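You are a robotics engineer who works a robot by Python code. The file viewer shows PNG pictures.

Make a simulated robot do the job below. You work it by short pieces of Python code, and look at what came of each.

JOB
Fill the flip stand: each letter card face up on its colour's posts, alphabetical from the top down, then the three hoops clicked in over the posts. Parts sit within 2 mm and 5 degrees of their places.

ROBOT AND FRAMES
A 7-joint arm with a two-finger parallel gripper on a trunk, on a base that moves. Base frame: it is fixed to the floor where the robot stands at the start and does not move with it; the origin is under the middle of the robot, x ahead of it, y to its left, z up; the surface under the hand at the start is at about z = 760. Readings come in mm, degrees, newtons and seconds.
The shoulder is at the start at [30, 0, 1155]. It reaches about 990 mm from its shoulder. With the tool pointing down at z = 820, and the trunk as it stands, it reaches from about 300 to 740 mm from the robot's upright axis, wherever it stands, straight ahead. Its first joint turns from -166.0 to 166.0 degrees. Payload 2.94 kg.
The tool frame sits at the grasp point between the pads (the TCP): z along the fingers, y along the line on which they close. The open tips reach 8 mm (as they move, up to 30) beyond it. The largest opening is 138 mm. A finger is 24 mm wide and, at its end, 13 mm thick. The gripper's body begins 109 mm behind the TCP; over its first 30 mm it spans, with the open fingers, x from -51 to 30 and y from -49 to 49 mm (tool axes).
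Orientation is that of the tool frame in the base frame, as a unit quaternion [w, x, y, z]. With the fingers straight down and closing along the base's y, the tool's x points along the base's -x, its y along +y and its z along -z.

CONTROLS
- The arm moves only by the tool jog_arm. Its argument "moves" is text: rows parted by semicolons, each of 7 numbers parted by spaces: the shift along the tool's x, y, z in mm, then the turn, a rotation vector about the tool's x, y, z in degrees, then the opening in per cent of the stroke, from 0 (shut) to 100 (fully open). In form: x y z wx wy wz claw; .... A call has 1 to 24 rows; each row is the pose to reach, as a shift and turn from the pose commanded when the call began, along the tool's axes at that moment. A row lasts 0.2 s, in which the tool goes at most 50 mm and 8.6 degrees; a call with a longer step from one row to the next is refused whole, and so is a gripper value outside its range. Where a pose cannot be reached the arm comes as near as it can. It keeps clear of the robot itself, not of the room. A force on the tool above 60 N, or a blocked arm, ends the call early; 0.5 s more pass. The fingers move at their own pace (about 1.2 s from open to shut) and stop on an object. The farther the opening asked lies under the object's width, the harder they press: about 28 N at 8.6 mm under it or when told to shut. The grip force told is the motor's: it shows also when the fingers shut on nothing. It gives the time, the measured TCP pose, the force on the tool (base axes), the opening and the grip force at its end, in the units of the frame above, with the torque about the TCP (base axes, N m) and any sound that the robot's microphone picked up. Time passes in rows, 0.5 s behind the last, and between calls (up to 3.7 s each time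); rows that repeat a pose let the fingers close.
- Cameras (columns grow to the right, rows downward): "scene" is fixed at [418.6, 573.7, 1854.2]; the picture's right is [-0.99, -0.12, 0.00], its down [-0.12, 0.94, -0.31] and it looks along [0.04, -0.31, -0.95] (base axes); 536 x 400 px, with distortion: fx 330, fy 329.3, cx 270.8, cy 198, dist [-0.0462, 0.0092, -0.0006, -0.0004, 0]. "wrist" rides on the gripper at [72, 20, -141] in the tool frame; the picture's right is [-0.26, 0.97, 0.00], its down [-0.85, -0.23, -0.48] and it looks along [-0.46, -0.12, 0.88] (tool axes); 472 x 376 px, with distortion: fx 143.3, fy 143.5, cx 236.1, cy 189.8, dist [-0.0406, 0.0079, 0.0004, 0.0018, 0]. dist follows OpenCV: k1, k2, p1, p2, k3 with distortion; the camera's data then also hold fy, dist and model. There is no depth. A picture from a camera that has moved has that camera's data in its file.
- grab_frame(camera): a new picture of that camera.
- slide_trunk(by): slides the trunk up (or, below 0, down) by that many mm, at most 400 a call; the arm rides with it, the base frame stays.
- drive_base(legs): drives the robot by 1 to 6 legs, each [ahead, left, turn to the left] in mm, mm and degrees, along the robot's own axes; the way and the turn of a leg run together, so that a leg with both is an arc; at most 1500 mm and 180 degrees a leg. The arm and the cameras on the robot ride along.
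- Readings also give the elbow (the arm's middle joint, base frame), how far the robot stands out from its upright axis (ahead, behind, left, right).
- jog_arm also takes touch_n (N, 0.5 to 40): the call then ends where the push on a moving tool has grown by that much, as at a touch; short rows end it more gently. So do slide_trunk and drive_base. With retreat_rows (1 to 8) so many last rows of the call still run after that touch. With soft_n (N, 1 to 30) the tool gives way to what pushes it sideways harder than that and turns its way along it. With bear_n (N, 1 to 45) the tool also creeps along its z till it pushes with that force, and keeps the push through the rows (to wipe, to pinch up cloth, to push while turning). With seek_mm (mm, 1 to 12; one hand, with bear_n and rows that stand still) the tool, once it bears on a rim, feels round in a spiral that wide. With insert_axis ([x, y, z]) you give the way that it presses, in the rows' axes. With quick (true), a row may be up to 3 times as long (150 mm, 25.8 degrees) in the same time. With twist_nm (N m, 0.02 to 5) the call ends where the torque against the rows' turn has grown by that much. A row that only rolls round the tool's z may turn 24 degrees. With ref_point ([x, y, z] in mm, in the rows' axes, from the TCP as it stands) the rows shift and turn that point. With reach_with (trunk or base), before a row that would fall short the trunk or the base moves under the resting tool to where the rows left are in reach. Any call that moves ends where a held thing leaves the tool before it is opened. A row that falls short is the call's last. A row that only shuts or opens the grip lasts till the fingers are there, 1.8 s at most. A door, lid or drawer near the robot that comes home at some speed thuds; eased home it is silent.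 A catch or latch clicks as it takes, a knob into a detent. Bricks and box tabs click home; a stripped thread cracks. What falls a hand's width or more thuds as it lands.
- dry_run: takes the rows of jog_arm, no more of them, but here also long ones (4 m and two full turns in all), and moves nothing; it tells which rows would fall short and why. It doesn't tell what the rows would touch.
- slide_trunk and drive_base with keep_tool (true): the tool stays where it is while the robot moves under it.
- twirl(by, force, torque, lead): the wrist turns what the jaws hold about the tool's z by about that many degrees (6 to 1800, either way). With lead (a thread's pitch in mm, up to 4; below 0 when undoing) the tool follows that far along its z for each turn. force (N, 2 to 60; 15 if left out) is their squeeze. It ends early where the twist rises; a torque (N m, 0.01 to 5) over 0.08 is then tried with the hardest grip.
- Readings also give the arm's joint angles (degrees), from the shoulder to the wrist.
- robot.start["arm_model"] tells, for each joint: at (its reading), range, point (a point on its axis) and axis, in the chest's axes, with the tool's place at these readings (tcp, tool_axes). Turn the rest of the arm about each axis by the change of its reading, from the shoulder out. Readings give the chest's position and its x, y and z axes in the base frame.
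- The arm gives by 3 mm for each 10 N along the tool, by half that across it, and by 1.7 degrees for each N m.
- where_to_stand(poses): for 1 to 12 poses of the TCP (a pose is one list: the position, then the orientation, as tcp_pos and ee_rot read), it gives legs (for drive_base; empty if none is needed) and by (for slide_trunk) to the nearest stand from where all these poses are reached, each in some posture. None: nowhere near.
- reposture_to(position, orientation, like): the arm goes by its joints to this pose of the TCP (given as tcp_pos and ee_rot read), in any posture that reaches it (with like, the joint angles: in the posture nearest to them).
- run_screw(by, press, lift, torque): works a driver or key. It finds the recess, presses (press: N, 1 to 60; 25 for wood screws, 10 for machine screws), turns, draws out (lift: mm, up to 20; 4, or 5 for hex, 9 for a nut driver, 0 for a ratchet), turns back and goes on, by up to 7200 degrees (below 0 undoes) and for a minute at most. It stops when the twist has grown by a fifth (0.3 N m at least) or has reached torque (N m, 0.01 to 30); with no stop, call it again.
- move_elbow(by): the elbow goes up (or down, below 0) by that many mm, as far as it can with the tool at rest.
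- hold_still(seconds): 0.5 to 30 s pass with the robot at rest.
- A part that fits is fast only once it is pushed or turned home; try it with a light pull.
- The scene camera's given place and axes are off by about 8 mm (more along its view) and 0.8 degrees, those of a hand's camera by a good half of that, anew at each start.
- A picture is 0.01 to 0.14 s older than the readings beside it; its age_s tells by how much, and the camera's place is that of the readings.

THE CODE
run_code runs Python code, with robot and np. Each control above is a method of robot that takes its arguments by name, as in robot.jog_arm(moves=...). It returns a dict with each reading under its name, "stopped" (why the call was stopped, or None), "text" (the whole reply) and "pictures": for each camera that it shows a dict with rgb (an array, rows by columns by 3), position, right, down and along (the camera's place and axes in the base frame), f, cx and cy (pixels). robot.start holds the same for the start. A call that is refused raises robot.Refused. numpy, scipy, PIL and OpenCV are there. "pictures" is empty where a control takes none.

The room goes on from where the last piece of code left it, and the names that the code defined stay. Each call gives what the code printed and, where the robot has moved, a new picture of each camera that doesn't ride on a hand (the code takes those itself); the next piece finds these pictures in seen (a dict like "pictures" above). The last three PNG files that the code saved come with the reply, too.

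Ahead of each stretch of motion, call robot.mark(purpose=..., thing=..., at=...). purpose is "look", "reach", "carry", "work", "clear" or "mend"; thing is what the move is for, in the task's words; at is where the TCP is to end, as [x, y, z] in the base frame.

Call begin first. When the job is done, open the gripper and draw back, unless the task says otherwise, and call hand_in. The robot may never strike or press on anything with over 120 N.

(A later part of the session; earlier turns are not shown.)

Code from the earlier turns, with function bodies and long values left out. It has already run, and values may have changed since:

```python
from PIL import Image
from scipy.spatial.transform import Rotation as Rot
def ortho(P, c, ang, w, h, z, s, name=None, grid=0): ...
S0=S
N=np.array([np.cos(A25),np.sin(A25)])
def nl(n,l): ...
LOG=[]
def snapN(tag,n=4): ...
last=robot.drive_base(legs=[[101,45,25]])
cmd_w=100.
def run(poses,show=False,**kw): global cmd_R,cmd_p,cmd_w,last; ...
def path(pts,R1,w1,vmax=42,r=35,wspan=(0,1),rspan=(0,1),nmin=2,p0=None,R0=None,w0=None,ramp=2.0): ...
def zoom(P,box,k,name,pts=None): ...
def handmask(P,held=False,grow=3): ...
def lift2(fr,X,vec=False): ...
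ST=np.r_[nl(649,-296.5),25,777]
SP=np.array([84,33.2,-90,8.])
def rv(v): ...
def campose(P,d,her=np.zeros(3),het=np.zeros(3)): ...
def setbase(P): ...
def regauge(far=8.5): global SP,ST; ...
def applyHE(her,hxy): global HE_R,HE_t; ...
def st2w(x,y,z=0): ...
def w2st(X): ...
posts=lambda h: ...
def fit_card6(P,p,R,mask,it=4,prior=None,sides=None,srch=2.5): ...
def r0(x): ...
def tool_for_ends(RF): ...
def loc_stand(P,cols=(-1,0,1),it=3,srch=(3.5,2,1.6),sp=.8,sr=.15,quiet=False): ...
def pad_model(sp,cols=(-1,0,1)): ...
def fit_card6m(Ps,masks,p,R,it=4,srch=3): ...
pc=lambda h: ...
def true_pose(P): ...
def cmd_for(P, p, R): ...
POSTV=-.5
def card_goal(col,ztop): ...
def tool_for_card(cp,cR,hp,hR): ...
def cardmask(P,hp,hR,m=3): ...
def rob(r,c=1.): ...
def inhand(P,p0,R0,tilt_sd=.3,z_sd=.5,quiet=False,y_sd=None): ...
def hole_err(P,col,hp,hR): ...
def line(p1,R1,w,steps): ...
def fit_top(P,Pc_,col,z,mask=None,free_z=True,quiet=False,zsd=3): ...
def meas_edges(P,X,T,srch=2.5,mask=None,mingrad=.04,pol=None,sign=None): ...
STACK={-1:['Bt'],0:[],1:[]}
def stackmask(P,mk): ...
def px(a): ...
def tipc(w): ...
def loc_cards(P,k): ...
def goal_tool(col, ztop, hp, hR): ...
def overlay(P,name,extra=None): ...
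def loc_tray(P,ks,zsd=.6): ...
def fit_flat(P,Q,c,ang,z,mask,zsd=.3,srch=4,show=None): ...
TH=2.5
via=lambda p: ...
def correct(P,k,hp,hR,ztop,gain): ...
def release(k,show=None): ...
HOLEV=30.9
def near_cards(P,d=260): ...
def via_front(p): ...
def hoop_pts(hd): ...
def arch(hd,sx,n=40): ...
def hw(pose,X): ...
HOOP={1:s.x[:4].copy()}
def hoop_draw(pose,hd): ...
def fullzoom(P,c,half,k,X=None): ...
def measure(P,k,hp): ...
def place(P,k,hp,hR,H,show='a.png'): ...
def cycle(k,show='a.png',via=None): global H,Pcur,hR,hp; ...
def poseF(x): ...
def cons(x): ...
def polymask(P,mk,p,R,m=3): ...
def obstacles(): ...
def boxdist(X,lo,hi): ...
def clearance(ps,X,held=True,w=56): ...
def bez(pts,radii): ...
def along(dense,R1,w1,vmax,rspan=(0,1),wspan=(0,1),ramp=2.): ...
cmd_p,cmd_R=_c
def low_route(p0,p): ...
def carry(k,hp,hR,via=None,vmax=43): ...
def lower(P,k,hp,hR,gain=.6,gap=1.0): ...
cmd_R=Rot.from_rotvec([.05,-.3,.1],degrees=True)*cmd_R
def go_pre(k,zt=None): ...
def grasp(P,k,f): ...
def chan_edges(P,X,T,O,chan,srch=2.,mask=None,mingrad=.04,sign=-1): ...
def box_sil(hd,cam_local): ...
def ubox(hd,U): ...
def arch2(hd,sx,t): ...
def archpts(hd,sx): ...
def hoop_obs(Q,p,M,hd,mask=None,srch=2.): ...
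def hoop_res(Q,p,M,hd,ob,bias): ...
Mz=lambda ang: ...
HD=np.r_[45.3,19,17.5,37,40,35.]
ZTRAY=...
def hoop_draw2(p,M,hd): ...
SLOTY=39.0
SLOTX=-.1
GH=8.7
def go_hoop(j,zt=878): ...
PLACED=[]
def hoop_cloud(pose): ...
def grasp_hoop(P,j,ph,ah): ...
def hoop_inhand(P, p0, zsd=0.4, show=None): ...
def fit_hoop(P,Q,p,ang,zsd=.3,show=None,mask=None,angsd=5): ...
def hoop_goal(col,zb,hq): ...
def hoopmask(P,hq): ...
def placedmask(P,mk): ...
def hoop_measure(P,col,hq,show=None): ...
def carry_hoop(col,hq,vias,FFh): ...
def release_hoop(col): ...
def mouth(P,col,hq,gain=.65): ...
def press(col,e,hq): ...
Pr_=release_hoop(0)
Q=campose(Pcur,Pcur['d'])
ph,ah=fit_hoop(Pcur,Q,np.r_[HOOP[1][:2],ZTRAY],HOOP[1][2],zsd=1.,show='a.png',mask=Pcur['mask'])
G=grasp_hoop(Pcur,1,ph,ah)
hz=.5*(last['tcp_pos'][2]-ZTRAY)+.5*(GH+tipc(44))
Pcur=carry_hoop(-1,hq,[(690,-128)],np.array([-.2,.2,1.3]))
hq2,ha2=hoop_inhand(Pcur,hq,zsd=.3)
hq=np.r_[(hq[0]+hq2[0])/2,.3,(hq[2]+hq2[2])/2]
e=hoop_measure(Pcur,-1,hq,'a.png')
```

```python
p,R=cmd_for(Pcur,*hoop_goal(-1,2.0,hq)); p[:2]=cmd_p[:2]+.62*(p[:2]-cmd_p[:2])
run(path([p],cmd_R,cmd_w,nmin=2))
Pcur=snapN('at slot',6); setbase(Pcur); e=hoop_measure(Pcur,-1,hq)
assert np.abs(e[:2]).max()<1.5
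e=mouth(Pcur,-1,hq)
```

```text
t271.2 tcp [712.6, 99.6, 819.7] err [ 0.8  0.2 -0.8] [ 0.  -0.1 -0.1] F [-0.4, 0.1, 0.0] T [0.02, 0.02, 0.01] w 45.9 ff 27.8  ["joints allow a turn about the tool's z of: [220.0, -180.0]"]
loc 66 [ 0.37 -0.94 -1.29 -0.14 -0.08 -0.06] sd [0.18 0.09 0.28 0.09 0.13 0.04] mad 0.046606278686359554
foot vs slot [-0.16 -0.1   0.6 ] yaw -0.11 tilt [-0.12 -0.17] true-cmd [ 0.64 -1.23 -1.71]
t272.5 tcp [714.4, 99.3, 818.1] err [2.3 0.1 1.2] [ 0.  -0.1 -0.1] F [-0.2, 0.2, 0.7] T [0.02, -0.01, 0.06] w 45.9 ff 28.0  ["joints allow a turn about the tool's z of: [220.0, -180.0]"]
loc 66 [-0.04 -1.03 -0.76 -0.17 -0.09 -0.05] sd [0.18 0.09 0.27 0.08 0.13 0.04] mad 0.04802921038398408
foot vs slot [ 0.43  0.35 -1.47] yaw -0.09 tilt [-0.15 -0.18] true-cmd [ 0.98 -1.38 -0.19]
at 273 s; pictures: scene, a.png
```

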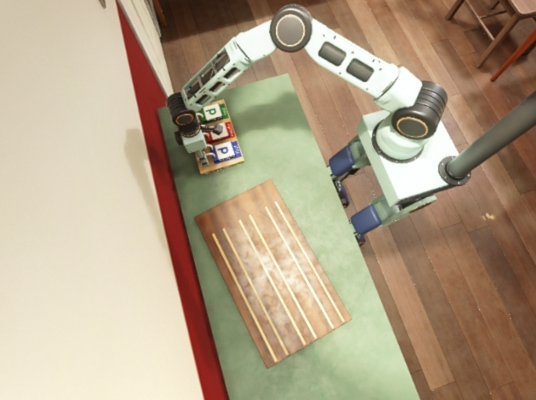

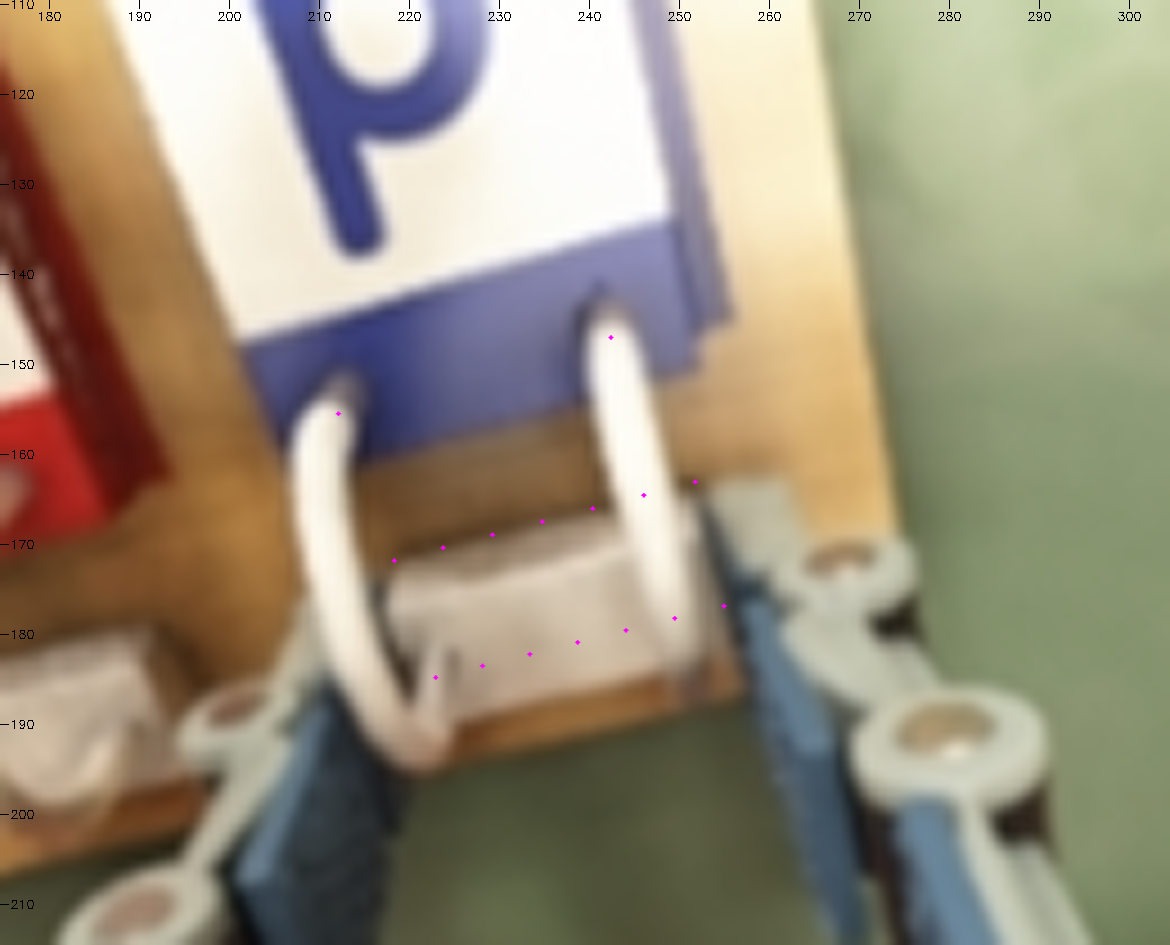

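```python
e[2]=-1.6
e=press(-1,e,hq)
```

```text
t274.1 tcp [713.2, 99.7, 813.3] err [1.1 0.5 6.6] [-0.3  0.2 -0.1] F [-3.0, -0.4, 12.5] T [-0.08, 0.21, -0.01] w 45.9 ff 27.5  ['mean force: [-2.29, -1.08, 11.58]', "joints allow a turn about the tool's z of: [220.0, -180.0]", 'heard: snap']
loc 67 [ 0.47 -1.19  2.84 -0.02 -0.01 -0.06] sd [0.15 0.08 0.24 0.07 0.11 0.04] mad 0.05193750056811158
foot vs slot [ 0.33  0.05 -5.37] yaw -0.10 tilt [-0.24  0.13] true-cmd [ 0.89 -1.35  6.12]
t275.6 tcp [713.2, 99.7, 813.3] err [ 1.1  0.5 -1.8] [-0.3  0.2 -0.1] F [0.9, -0.2, -5.3] T [-0.06, 0.09, 0.02] w 45.9 ff 27.3  ['mean force: [0.86, -0.4, -5.03]', "joints allow a turn about the tool's z of: [220.0, -180.0]"]
loc 66 [ 0.43 -1.21 -1.34 -0.01 -0.05 -0.06] sd [0.16 0.08 0.24 0.07 0.12 0.04] mad 0.056678423374146886
foot vs slot [ 0.33  0.04 -5.35] yaw -0.10 tilt [-0.22  0.09] true-cmd [ 0.85 -1.36 -2.26]
at 276 s; pictures: scene, a.png
```

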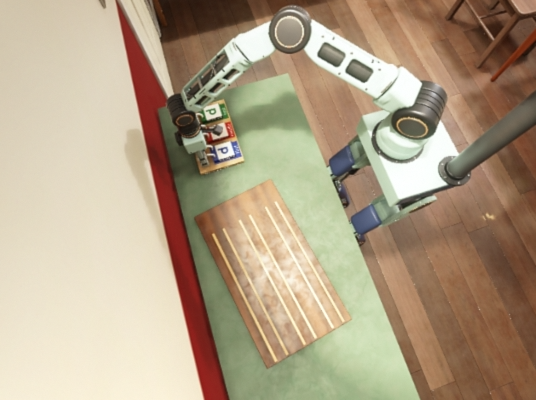

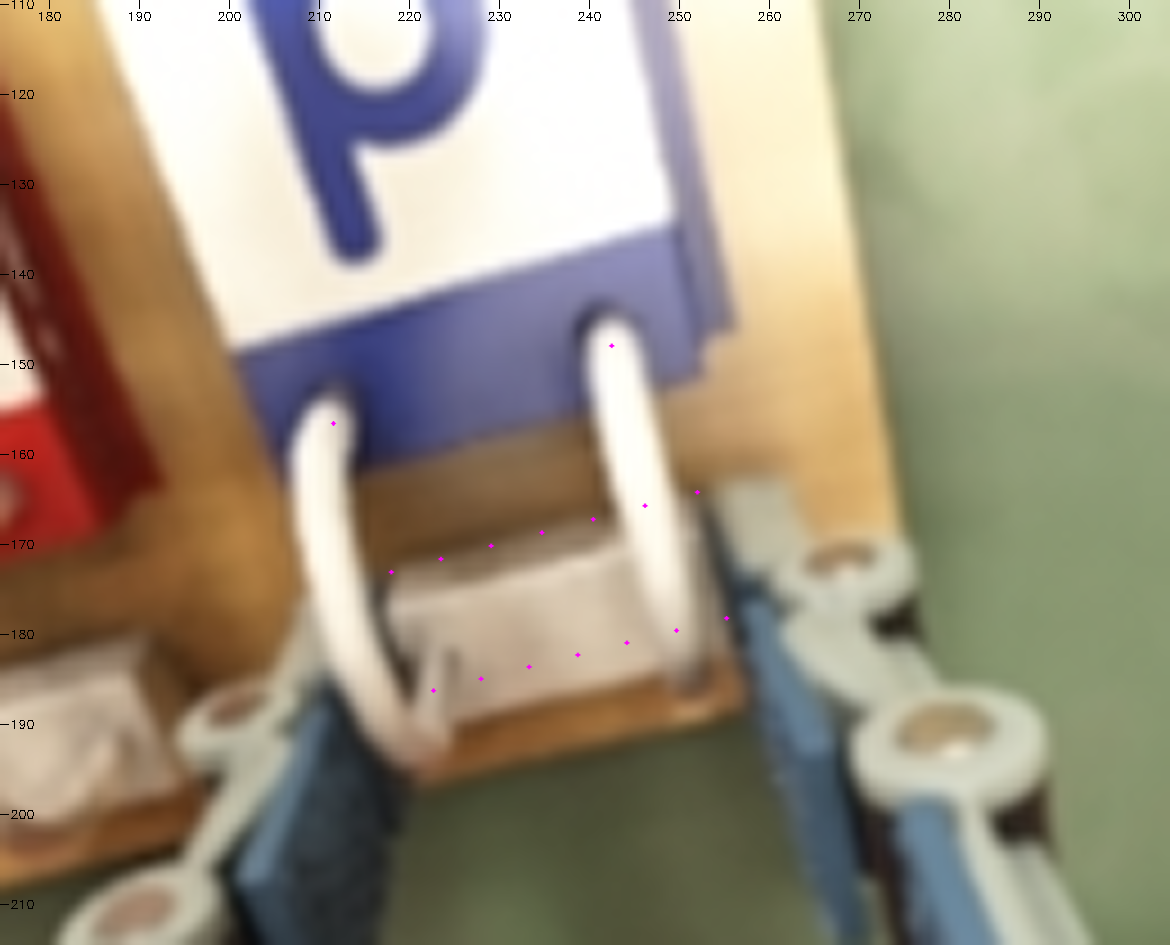

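```python
Pr_=release_hoop(-1)
t=np.array(nl(490,-290)+[935]); robot.mark(purpose='clear',thing='flip stand',at=list(t))
d=bez([cmd_p.copy(),np.r_[cmd_p[:2],905],t],[(30,50)]); ps=along(d,cmd_R,100,40,wspan=(.35,.9))
print('clear',clearance(ps[1:],np.concatenate(PLACED),False,62))
run(ps)
Pf_=snapN('final',10); setbase(Pf_); Pf_['mask']=placedmask(Pf_,stackmask(Pf_,handmask(Pf_))); Qf=loc_stand(Pf_)
zoom(Pf_,(140,140,340,260),6.5,'a.png')
Pr_['d']=np.array([.2,-.8,-.4,0,0,0]); Pr_['mask']=placedmask(Pr_,stackmask(Pr_,handmask(Pr_))); Qr=loc_stand(Pr_)
zoom(Pr_,(60,60,310,240),5.2,'b.png')
for c in(-1,0,1):
    fit_top(Pr_,Qr,c,len(STACK[c])*TH,zsd=.3); fit_top(Pf_,Qf,c,len(STACK[c])*TH,mask=handmask(Pf_),zsd=.3)
    for P,Q in((Pr_,Qr),(Pf_,Qf)):
        p,a=fit_hoop(P,Q,st2w(c*SP[0]+SLOTX,SLOTY,-5.5),ST[2],zsd=3,mask=handmask(P,grow=1)); print('   hoop',c,w2st(p)-[c*SP[0]+SLOTX,SLOTY,0],round(a-ST[2],2))
Sf=robot.grab_frame(camera='scene')['pictures']['scene']
a=ortho(S0,nl(600,-50),25,900,420,776,1.5); b=ortho(Sf,nl(600,-50),25,900,420,776,1.5); Image.fromarray(np.vstack([a,b])).save('c.png'); print(STACK)
```

```text
t276.4 tcp [714.3, 101.3, 814.8] err [2.2 2.1 0.7] [-0.3  0.2 -0.1] F [-0.4, -0.1, -0.4] T [0.01, -0.01, 0.02] w 61.9 ff 0.0  ["joints allow a turn about the tool's z of: [220.0, -180.0]"]
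clear 8.355328139228295
t278.8 tcp [567.7, -55.0, 935.8] err [1.  0.7 0.8] [-0.1  0.1  0.1] F [0.1, -0.4, -0.2] T [0.01, 0.0, -0.02] w 137.8 ff 0.1  ["joints allow a turn about the tool's z of: [260.0, -180.0]"]
loc 74 [-0.41  0.33 -0.86  0.02  0.1   0.05] sd [0.47 0.44 0.58 0.12 0.17 0.08] mad 0.09005631561345671
loc 66 [ 0.99 -0.83 -0.16  0.02 -0.1  -0.08] sd [0.17 0.08 0.24 0.07 0.13 0.04] mad 0.0386416166431272
top card -1 [ 0.27  0.03 15.21] dang 0.08 n 36 bias 0.19 mad 0.10
top card -1 [ 0.43  0.86 15.07] dang -0.25 n 33 bias 0.28 mad 0.10
hoop [713.69  98.77 771.72] ang 25.57 n 28 8 bias -0.35 mad 0.18 sd [0.24 0.13 0.56 0.28]
   hoop -1 [ 0.    0.67 -4.73] 0.44
hoop [709.06 107.98 772.12] ang 24.95 n 10 0 bias 0.31 mad 0.17 sd [2.23 1.64 2.9  1.64]
   hoop -1 [-10.3    0.39  -4.33] -0.19
top card 0 [ 0.58 -0.78 12.6 ] dang -0.52 n 36 bias 0.18 mad 0.08
top card 0 [-0.62 -0.26 12.57] dang -0.63 n 36 bias 0.28 mad 0.07
hoop [749.09  22.42 772.02] ang 24.84 n 14 19 bias -0.23 mad 0.18 sd [0.58 0.56 0.79 0.3 ]
   hoop 0 [ 0.57  0.28 -4.43] -0.29
hoop [459.4  613.58 771.16] ang 33.77 n 12 0 bias 0.16 mad 0.03 sd [13.53 25.71  3.    1.64]
   hoop 0 [-657.65  -10.86   -5.3 ] 8.64
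top card 1 [ 2.85 -0.72 15.18] dang -0.16 n 36 bias 0.28 mad 0.05
top card 1 [ 0.1   0.62 15.08] dang 0.16 n 36 bias 0.27 mad 0.09
hoop [782.72 -50.8  774.35] ang 26.03 n 22 17 bias -0.39 mad 0.14 sd [0.62 0.74 0.62 0.32]
   hoop 1 [-2.44 -0.37 -2.1 ] 0.89
hoop [792.15 -54.7  767.3 ] ang 23.38 n 16 2 bias -0.04 mad 0.12 sd [2.74 0.44 2.81 1.38]
   hoop 1 [ 5.1   6.5  -9.15] -1.76
{-1: ['Bt', 'Br', 'Bm', 'Bh', 'Bf', 'Bd'], 0: ['Ru', 'Ro', 'Ri', 'Re', 'Ra'], 1: ['Gx', 'Gt', 'Gp', 'Gn', 'Gg', 'Gd']}
at 279 s; pictures: scene, a.png, b.png, c.png
```

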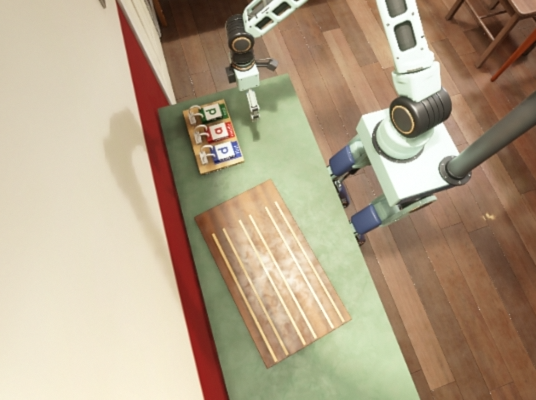

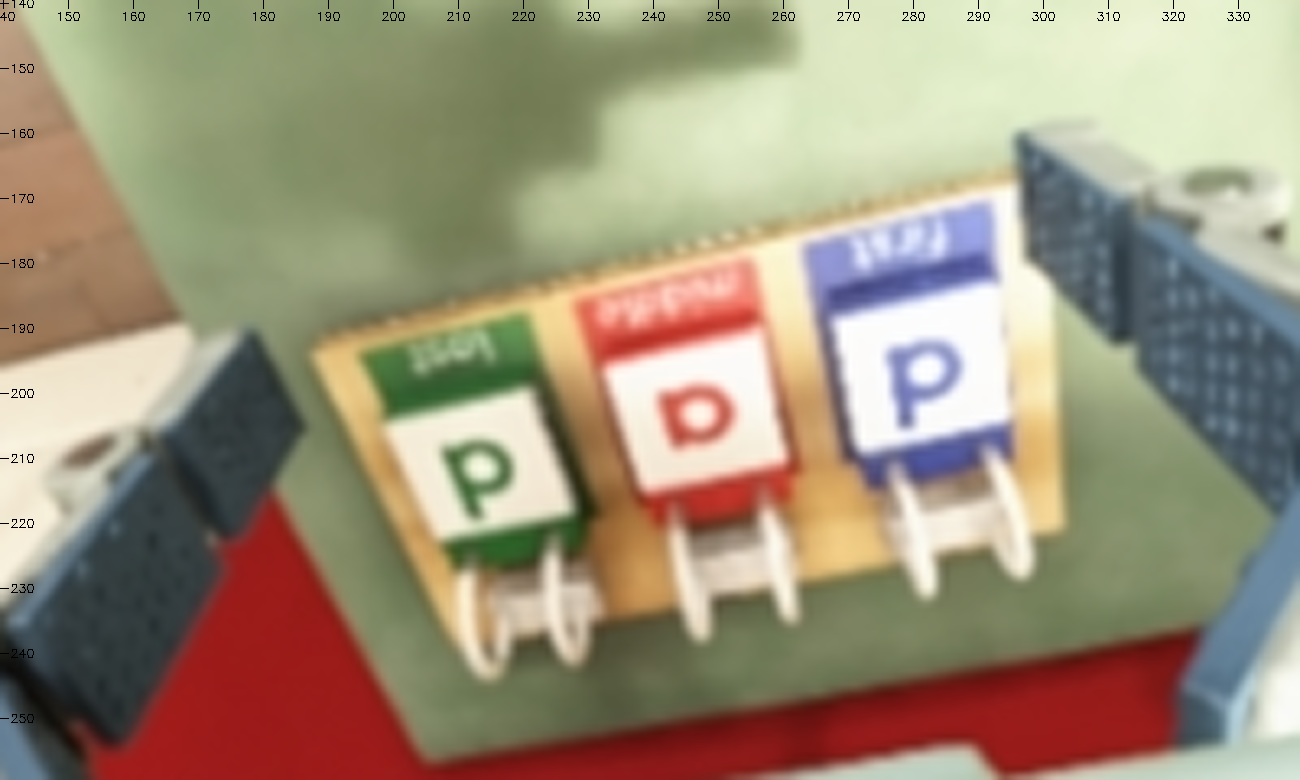

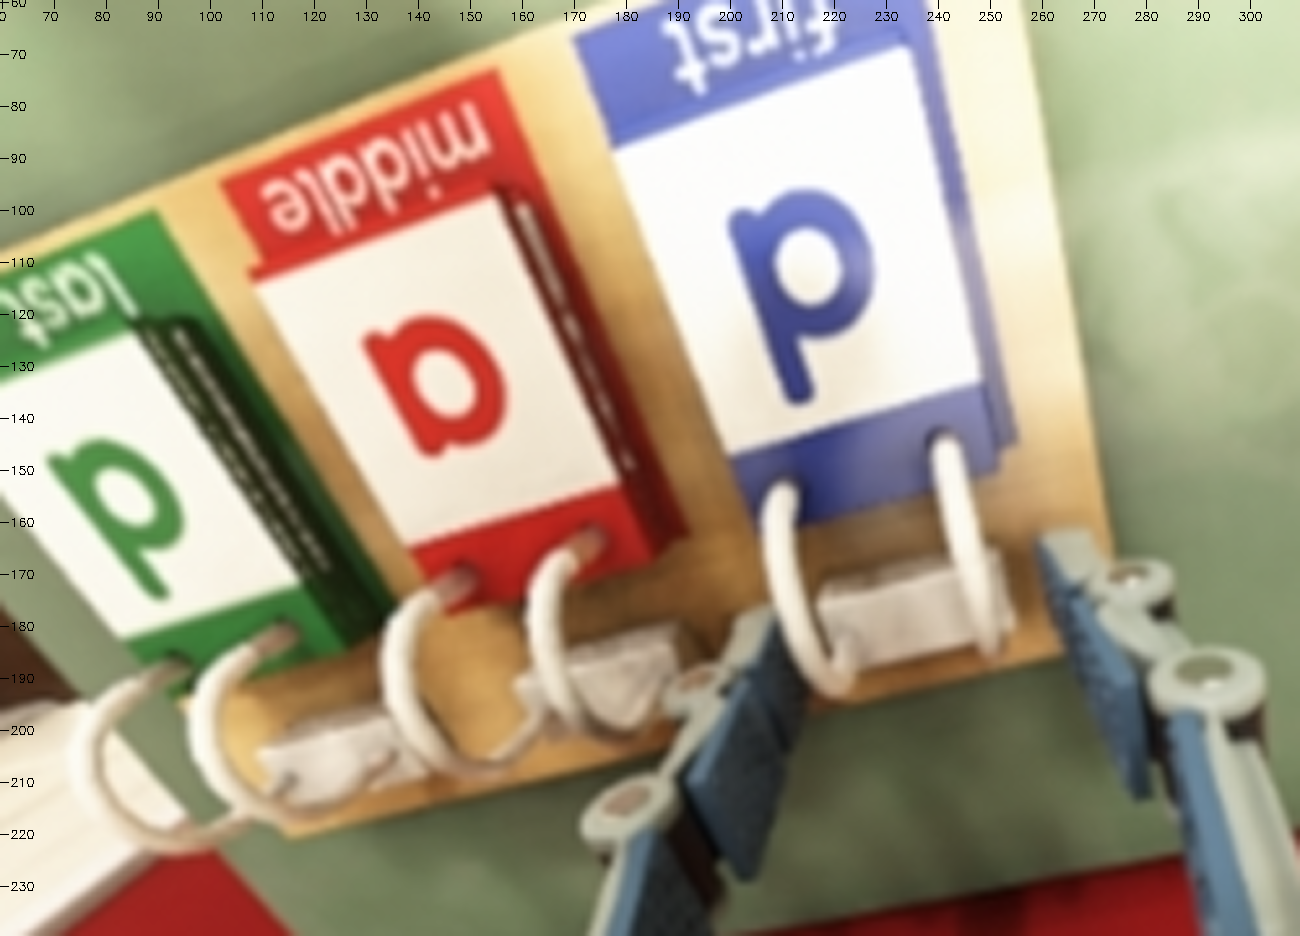

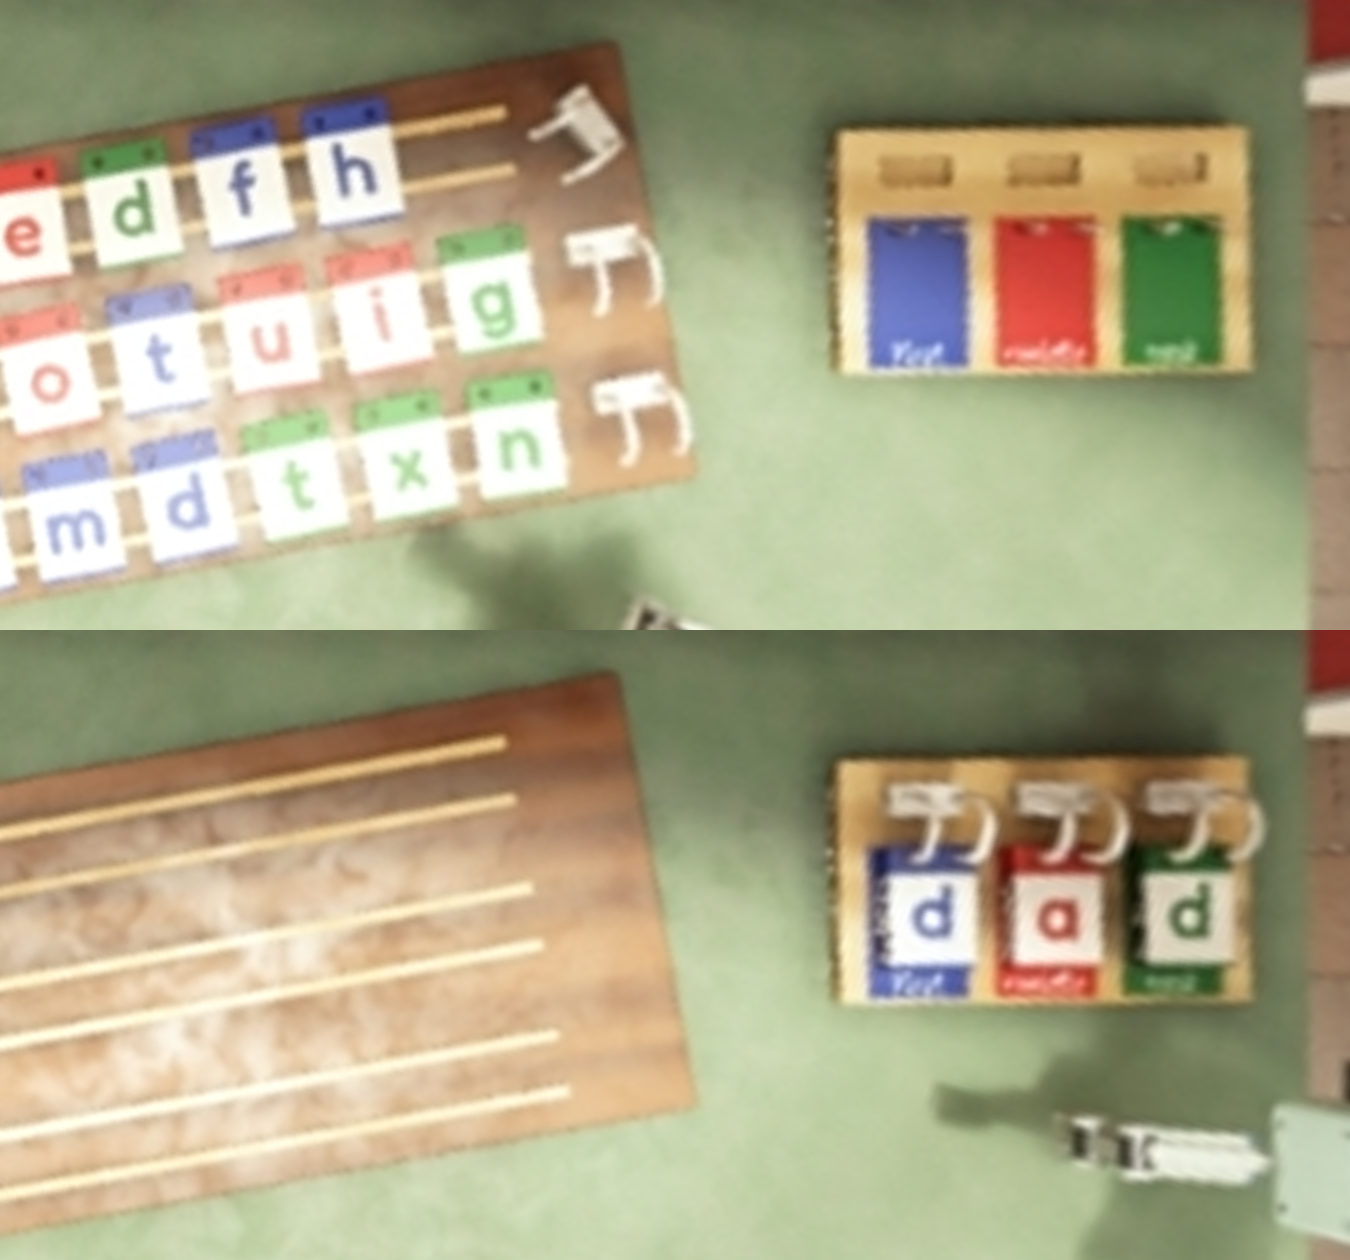

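```python
i0=[i for i,P in enumerate(LOG) if P['tag']=='above slot'][0]
VS=[P for P in LOG[i0:] if P['tag'] in('above slot','mouth','final')]+[Pr_]+[LOG[[Q['tag'] for Q in LOG].index('released Gd')]]
for c in(-1,0,1):
    p=st2w(c*SP[0],POSTV-HOLEV,len(STACK[c])*TH); R=Rot.from_euler('z',ST[2]-90,degrees=True)
    p,R=fit_card6m([campose(P,P['d']) for P in VS],[handmask(P) for P in VS],p,R,it=4,srch=3)
    print(c,len(STACK[c]),'cards: top',w2st(p)-[c*SP[0],POSTV-31.2,0],'yaw,pitch,roll',R.as_euler('ZYX',degrees=True)-[ST[2]-90,0,0])
ims=[]
for c in(-1,0,1):
    cc=st2w(c*SP[0]+SLOTX,SLOTY,-5.5); ims.append(fullzoom(Pr_,cc+[0,0,25]-np.r_[N*15,0],38,6,hoop_draw2(cc,Mz(ST[2]),HD)))
Image.fromarray(np.hstack(ims)).save('a.png')
```

```text
bias 0.1751820712457052 sd [0.03 0.04 0.11 0.27 0.16 0.07 0.02] 0.18989886741077597
-1 6 cards: top [ 0.61  0.24 16.72] yaw,pitch,roll [ 0.12 -1.18  1.37]
bias 0.006312843129467961 sd [0.03 0.03 0.06 0.12 0.18 0.06 0.02] 0.1707815581589556
0 5 cards: top [-0.52 -0.46 14.65] yaw,pitch,roll [-0.35 -0.4   0.77]
bias -0.2125096363247491 sd [0.02 0.03 0.05 0.08 0.11 0.06 0.02] 0.09300288161781095
1 6 cards: top [-0.41 -0.26 18.  ] yaw,pitch,roll [-0.04 -0.96  0.3 ]
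at 279 s; pictures: a.png
```

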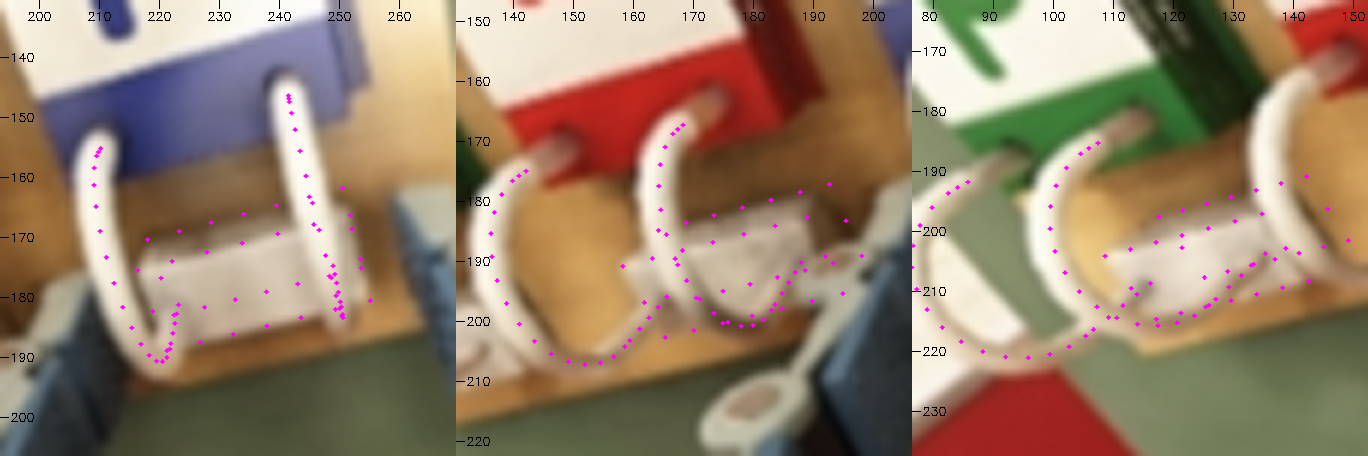

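Request:
hand_in()

```text
Handed in.
```

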